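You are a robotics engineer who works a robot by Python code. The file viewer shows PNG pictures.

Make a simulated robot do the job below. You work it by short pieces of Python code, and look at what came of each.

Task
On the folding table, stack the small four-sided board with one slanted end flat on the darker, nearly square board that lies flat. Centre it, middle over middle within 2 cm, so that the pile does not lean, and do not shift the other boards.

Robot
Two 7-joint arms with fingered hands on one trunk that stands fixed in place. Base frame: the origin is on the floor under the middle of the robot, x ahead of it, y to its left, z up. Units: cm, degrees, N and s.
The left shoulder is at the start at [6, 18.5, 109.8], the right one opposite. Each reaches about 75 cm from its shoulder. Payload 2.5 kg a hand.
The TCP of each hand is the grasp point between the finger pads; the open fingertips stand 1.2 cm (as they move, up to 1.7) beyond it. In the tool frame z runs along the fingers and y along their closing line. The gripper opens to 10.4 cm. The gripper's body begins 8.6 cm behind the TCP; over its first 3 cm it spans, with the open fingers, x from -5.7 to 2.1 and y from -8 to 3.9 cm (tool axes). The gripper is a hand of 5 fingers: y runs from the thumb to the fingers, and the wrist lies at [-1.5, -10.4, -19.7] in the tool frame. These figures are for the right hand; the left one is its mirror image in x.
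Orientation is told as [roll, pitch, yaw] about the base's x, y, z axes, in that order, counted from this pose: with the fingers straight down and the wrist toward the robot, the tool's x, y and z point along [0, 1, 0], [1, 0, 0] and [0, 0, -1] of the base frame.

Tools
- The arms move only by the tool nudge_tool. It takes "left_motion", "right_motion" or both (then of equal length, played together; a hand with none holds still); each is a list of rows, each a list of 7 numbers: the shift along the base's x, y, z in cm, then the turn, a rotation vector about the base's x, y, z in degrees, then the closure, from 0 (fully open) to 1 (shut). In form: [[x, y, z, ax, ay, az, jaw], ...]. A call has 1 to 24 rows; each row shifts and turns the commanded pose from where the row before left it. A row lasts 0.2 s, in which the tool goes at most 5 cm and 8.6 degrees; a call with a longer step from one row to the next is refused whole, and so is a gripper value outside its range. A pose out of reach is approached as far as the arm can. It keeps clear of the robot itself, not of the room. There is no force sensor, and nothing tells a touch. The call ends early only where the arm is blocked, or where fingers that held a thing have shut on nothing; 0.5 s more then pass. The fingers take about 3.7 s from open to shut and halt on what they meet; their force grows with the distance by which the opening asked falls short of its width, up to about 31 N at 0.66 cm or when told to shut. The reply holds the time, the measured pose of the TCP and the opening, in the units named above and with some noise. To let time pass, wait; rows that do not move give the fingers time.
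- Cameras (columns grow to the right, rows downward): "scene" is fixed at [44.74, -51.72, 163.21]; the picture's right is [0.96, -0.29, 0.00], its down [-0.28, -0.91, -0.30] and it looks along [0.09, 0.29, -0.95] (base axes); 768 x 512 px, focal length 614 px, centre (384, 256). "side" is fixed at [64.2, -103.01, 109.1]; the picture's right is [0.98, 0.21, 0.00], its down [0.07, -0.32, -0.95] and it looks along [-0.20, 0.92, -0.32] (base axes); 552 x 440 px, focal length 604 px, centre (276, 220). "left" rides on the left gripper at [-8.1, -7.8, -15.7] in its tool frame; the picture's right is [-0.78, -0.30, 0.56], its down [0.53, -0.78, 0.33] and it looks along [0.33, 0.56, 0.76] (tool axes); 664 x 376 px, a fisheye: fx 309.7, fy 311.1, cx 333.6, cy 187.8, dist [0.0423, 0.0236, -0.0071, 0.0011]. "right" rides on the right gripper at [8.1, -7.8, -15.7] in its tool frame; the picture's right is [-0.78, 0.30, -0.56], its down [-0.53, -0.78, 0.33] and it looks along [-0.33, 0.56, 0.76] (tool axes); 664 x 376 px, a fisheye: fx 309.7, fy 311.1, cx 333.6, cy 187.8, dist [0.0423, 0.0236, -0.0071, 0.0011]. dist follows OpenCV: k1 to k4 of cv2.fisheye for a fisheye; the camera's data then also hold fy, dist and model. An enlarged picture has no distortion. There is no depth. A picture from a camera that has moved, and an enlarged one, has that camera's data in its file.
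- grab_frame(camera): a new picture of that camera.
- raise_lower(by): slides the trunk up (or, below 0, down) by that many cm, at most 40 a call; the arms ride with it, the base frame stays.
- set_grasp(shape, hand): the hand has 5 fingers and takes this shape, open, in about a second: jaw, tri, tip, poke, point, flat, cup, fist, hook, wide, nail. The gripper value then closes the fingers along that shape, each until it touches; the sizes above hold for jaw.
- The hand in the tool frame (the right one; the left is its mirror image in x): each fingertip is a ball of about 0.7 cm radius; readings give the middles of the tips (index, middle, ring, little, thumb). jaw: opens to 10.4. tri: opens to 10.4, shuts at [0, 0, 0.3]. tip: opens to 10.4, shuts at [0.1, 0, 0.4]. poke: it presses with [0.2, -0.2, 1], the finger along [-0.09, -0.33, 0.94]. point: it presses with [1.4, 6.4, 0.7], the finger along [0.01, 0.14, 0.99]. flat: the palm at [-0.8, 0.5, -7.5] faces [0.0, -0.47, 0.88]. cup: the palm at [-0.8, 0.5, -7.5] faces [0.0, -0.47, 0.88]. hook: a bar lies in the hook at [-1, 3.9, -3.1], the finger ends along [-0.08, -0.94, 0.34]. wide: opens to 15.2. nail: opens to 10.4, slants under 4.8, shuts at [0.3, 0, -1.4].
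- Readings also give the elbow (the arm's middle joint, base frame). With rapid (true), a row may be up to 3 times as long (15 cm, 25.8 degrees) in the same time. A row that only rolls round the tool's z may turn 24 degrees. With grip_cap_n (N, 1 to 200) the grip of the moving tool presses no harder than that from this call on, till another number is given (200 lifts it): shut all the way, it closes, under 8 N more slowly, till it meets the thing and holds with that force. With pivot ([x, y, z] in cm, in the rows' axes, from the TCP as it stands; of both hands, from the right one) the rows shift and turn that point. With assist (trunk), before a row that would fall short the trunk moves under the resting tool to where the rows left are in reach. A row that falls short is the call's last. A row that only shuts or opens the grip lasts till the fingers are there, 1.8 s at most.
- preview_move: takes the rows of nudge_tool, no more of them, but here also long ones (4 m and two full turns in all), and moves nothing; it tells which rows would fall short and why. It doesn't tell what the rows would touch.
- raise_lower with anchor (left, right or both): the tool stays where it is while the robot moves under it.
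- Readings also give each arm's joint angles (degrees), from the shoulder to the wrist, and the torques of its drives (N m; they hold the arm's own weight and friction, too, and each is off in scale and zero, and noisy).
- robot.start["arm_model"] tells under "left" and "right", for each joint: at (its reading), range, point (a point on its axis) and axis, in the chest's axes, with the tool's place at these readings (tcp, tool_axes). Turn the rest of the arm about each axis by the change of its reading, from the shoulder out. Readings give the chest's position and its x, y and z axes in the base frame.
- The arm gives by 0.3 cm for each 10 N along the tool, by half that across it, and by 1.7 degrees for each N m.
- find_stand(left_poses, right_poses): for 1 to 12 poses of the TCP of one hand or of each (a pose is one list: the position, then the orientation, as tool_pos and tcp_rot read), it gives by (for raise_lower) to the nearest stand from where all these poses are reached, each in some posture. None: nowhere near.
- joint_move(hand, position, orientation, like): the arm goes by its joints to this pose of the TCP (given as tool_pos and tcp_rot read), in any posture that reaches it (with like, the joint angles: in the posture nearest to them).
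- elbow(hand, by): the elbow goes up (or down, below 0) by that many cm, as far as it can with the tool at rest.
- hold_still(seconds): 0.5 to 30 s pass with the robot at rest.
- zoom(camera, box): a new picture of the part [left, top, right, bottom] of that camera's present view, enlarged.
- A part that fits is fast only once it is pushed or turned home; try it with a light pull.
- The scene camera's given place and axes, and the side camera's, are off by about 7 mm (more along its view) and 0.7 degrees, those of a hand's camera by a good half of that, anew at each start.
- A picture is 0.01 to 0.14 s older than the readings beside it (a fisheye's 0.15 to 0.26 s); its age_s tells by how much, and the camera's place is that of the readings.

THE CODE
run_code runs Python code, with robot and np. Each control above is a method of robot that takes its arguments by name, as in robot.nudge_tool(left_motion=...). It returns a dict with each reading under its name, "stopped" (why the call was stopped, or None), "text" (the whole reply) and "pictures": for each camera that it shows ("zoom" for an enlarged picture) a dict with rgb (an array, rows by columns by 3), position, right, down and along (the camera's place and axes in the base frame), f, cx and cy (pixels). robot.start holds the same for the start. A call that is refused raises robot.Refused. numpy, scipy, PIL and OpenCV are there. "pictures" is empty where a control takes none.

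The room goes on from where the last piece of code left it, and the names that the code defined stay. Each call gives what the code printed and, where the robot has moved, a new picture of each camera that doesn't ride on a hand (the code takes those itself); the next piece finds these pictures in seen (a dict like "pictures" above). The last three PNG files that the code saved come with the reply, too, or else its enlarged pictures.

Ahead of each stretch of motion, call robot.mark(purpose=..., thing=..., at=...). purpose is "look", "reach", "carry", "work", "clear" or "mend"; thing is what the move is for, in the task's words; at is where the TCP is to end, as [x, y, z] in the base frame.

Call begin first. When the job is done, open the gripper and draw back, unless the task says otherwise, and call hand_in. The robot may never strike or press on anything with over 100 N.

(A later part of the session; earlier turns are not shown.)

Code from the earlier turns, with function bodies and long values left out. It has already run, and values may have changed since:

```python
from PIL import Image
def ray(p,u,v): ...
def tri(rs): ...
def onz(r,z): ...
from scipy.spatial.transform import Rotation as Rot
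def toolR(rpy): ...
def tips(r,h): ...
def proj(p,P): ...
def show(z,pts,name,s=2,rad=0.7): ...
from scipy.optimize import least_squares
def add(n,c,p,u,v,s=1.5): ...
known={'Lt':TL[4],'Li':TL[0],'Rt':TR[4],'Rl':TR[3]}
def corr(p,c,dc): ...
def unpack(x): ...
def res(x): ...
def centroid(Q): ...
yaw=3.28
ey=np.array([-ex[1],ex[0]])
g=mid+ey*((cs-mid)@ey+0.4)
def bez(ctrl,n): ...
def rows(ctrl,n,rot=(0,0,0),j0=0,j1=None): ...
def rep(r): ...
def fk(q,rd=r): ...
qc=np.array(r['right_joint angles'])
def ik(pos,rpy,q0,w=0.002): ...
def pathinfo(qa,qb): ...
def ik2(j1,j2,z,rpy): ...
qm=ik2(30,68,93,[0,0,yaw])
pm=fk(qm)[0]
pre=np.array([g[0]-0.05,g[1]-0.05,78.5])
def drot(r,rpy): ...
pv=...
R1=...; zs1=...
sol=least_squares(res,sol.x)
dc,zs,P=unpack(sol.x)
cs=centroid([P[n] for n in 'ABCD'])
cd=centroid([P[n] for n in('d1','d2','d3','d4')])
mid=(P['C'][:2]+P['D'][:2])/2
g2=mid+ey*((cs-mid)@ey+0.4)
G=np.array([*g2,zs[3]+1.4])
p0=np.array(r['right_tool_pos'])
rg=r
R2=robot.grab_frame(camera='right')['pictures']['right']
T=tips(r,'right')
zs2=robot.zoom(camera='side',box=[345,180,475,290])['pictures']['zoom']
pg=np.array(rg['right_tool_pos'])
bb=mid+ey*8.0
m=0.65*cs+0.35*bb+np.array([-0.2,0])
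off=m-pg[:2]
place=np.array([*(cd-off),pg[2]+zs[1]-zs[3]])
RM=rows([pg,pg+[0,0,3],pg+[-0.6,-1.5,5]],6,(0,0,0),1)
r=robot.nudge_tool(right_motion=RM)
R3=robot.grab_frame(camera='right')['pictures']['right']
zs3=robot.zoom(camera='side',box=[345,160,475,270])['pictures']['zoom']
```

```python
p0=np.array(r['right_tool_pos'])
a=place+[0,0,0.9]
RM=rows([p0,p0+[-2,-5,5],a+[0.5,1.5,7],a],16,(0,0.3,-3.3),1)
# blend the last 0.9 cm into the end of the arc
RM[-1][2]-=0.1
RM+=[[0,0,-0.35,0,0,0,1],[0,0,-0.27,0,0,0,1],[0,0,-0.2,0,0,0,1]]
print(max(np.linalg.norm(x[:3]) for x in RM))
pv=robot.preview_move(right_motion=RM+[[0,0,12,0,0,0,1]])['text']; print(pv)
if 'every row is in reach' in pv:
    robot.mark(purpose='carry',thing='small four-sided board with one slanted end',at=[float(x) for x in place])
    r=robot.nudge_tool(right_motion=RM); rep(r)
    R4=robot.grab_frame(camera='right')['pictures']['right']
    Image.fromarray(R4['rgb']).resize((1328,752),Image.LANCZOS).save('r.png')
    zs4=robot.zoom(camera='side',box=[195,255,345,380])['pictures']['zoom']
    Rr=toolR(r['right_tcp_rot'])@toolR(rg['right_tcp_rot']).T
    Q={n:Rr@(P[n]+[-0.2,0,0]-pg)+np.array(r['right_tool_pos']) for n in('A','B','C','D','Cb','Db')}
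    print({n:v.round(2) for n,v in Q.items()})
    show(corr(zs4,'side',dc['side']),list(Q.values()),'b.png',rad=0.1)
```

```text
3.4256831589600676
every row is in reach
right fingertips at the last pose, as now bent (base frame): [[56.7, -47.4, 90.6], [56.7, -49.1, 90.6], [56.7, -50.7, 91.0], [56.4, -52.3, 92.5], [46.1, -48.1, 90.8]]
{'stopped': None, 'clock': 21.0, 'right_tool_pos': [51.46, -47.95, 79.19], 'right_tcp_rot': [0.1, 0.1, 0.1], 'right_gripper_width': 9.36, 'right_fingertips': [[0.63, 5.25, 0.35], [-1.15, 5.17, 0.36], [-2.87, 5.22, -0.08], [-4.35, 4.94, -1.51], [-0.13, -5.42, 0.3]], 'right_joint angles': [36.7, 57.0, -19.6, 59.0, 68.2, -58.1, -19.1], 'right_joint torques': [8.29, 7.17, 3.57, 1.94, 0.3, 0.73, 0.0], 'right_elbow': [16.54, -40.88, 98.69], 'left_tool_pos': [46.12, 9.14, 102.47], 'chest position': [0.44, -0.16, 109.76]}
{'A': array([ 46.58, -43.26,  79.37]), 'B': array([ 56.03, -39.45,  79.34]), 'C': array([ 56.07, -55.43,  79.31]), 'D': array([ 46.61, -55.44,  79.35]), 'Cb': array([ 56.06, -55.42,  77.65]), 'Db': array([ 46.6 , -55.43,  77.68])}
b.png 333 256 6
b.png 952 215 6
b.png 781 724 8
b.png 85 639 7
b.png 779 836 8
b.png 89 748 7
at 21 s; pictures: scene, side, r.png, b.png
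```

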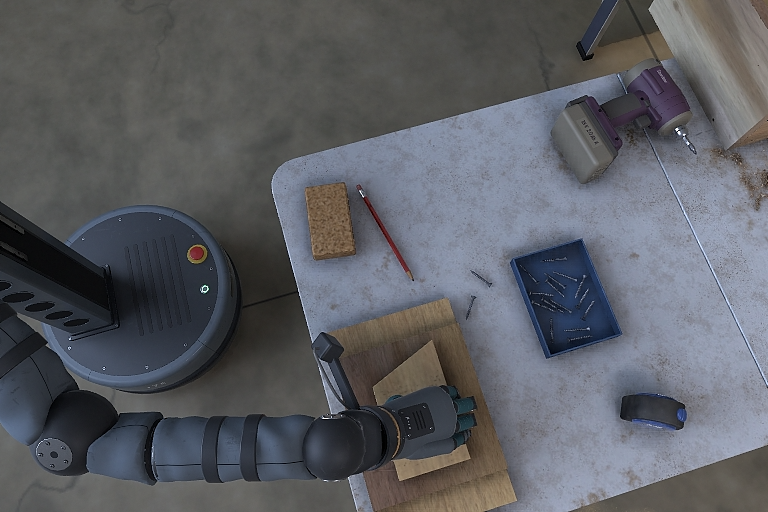

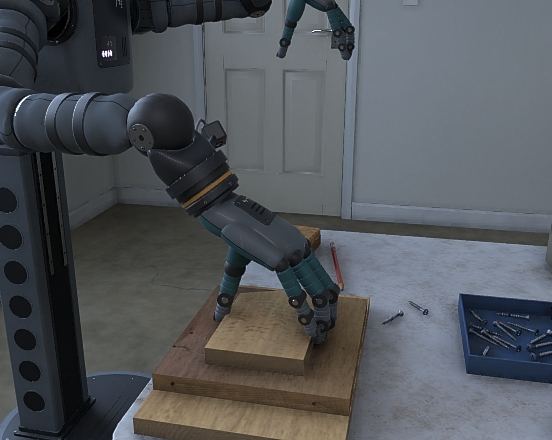

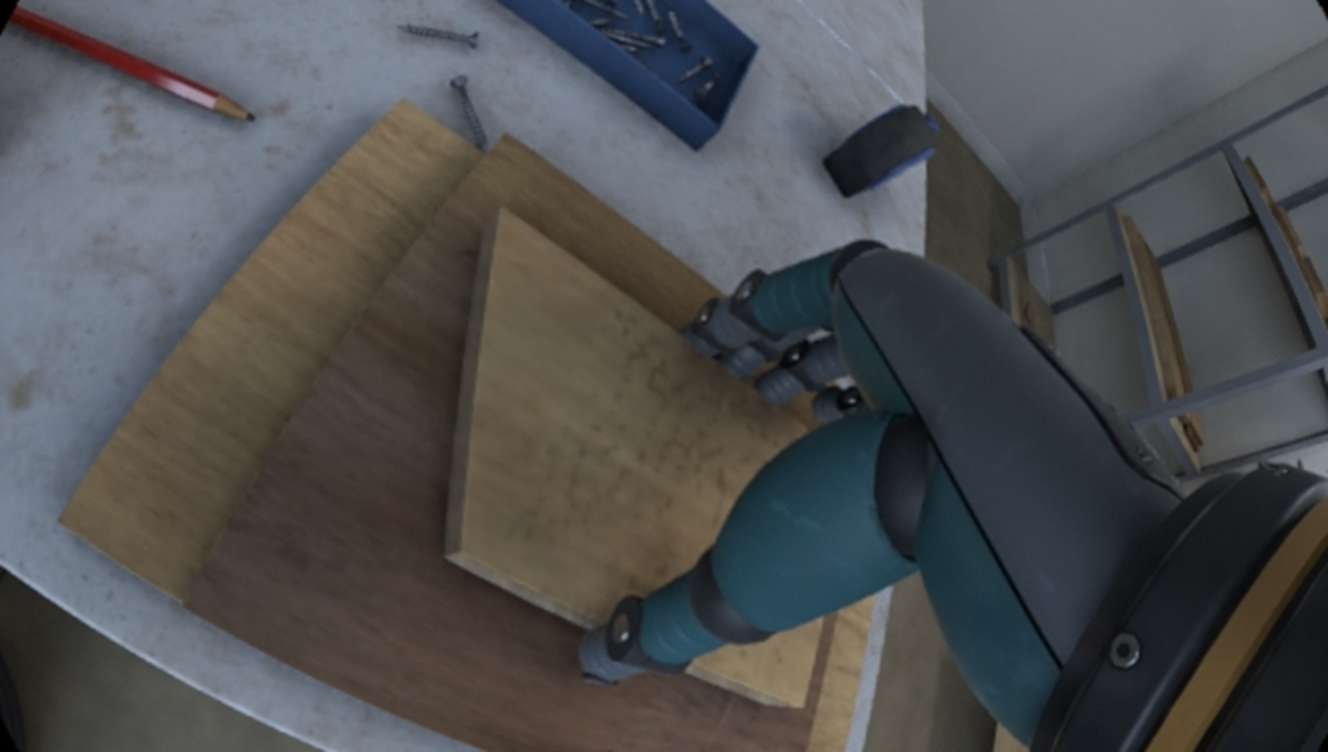

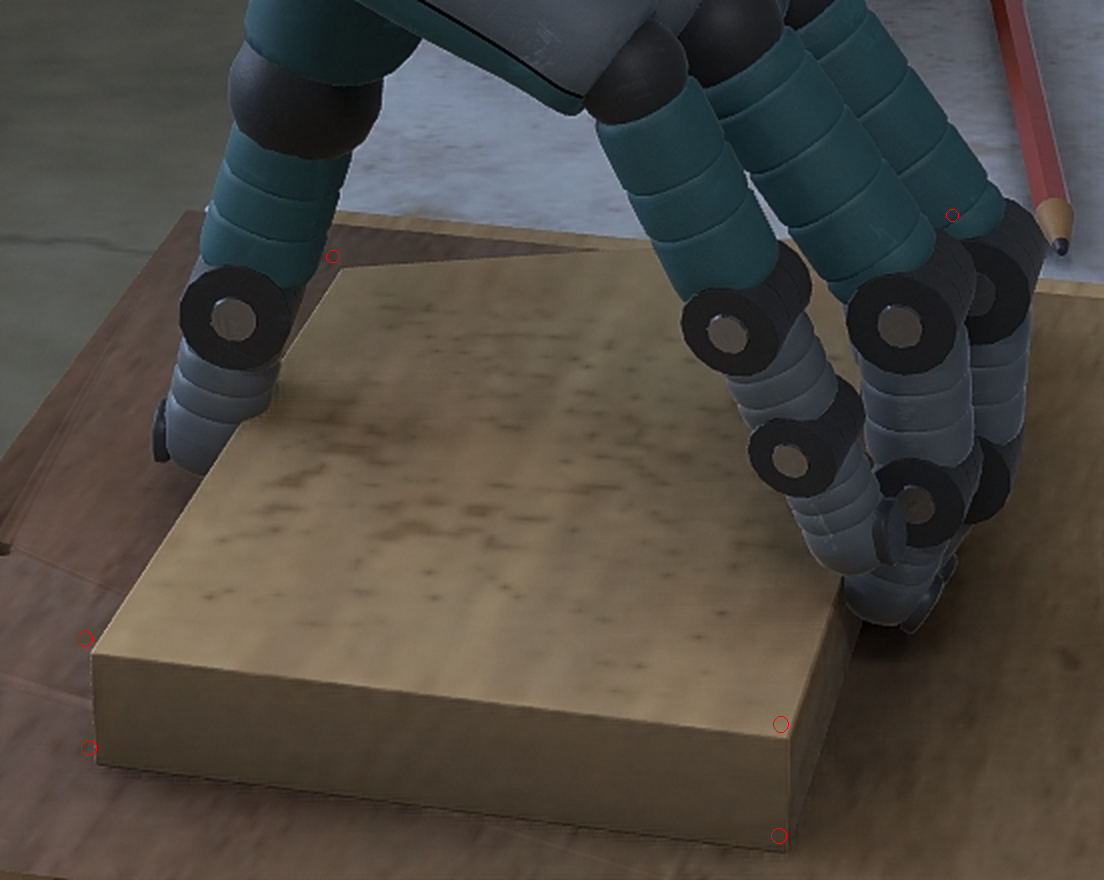

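```python
p0=np.array(r['right_tool_pos']); end=p0+[-10,0,14]
RM=[[0,0,0,0,0,0,0.2]]+rows([p0,p0+[0,0,7],p0+[-2,0,12],end],9,(0,0,0),0.2)
pv=robot.preview_move(right_motion=RM)['text']; print(pv)
if 'every row is in reach' in pv:
    robot.mark(purpose='clear',thing='small four-sided board with one slanted end',at=[float(x) for x in end])
    r=robot.nudge_tool(right_motion=RM); rep(r)
    f1=robot.zoom(camera='scene',box=[300,280,540,512])['pictures']['zoom']
    f2=robot.zoom(camera='side',box=[120,250,390,440])['pictures']['zoom']
    ref=[P[n] for n in('d1','d2','d3','d4','l1','l2','l3')]
    show(corr(f1,'scene',dc['scene']),ref,'a.png',rad=0.2)
    show(corr(f2,'side',dc['side']),ref,'b.png',rad=0.2)
```

```text
every row is in reach
right fingertips at the last pose, as now bent (base frame): [[46.7, -47.4, 92.6], [46.7, -49.1, 92.6], [46.7, -50.8, 93.0], [46.4, -52.3, 94.5], [36.1, -48.1, 92.8]]
{'stopped': None, 'clock': 24.5, 'right_tool_pos': [41.41, -48.02, 93.04], 'right_tcp_rot': [0.2, 0.1, 0.1], 'right_gripper_width': 12.24, 'right_fingertips': [[0.54, 6.7, -0.22], [-1.05, 6.7, -0.1], [-2.79, 6.81, -0.49], [-4.3, 6.59, -2.51], [-0.02, -6.8, -0.46]], 'right_joint angles': [19.4, 105.1, -28.0, 91.0, 109.6, -45.2, -8.7], 'right_joint torques': [4.64, 8.26, 4.84, -2.34, -0.03, 0.68, -0.02], 'right_elbow': [5.45, -44.9, 115.93], 'left_tool_pos': [46.13, 9.13, 102.45], 'chest position': [0.36, -0.1, 109.78]}
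a.png 382 354 6
a.png 935 189 6
a.png 1155 830 7
a.png 563 1020 7
a.png 350 235 6
a.png 892 77 6
a.png 1197 971 7
b.png 402 245 7
b.png 1009 304 7
b.png 938 714 9
b.png 131 608 9
b.png 443 241 6
b.png 1022 297 7
b.png 918 916 10
at 25 s; pictures: scene, side, a.png, b.png
```

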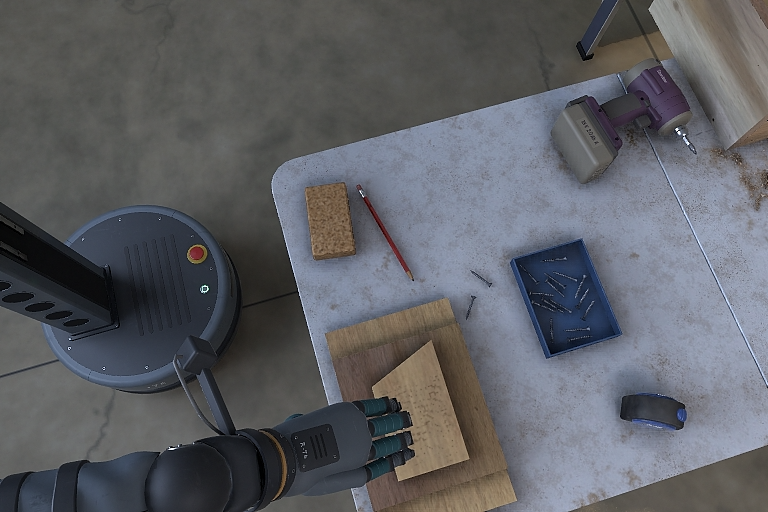

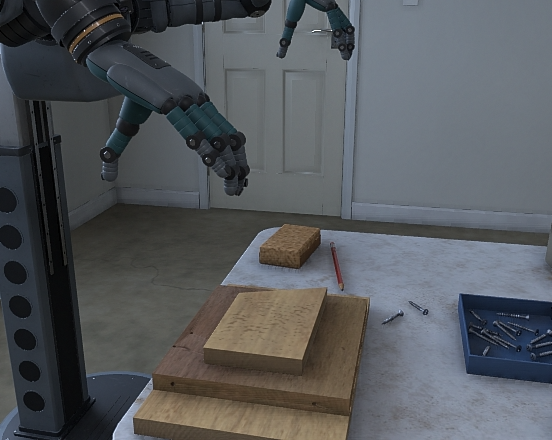

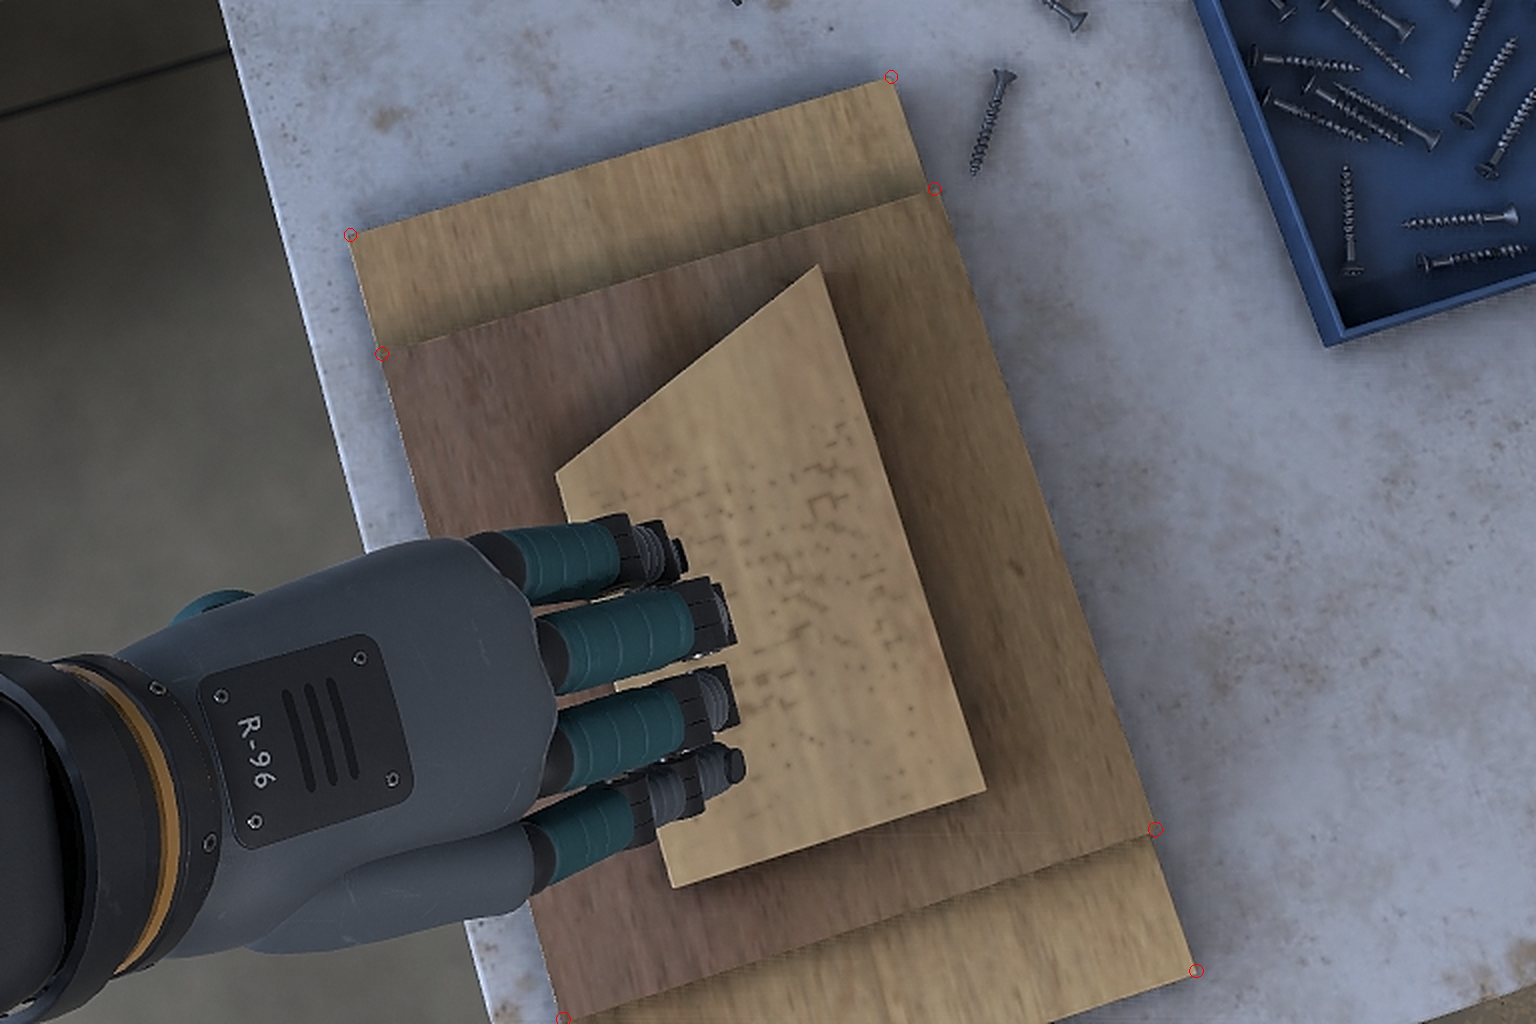

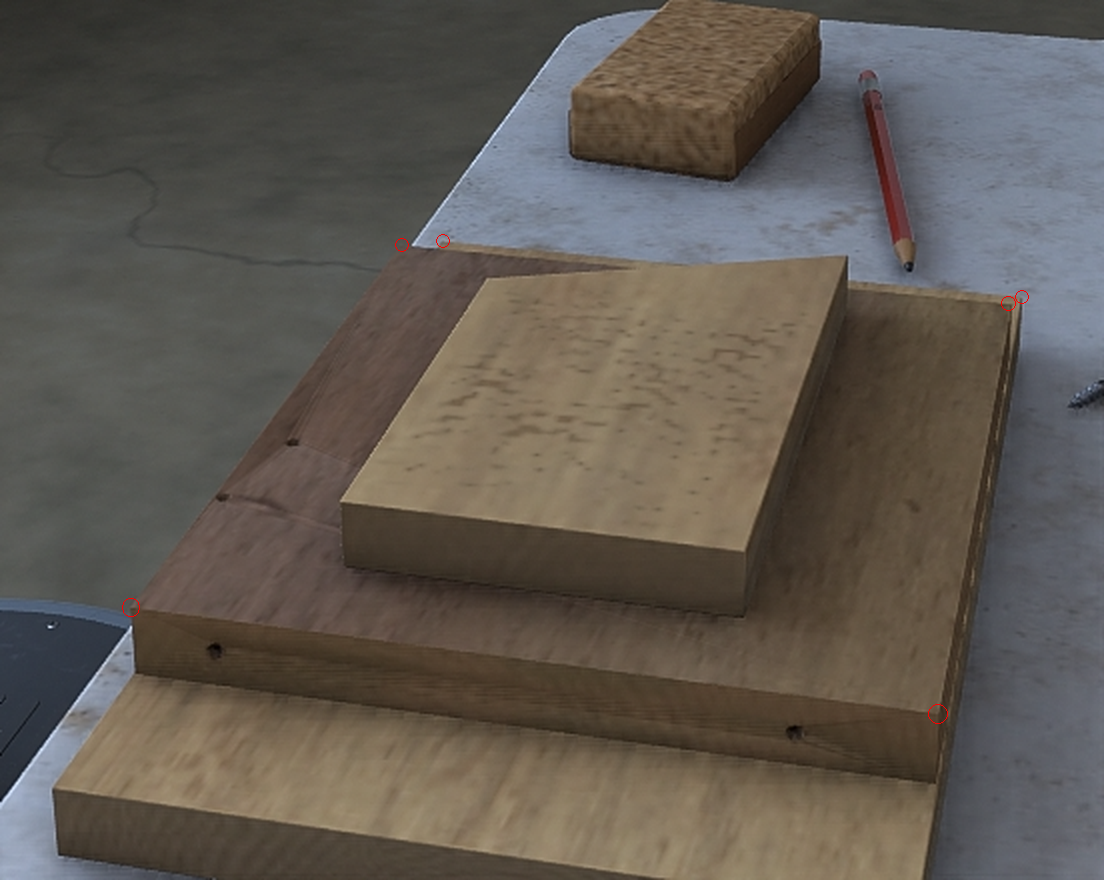

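```python
c1=corr(f1,'scene',dc['scene']);c2=corr(f2,'side',dc['side'])
F=np.array([tri([ray(c1,a/2,b/2),ray(c2,c/2,d/2)])[0] for a,b,c,d in[(555,474,486,279),(818,263,847,256),(986,789,745,551),(674,888,341,501)]])
print(F.round(2)); print('centroid',centroid(F)-cd,'box',(F.max(0)+F.min(0))[:2]/2-cd)
```

```text
[[ 46.58 -43.38  79.23]
 [ 56.1  -39.57  79.17]
 [ 56.06 -55.59  79.24]
 [ 46.6  -55.58  79.26]]
centroid [-0.00619766 -0.29512787] box [-0.21572679  0.6067082 ]
at 25 s; pictures: none, as the robot has not moved
```

Request:
hand_in()

```text
Handed in.
```

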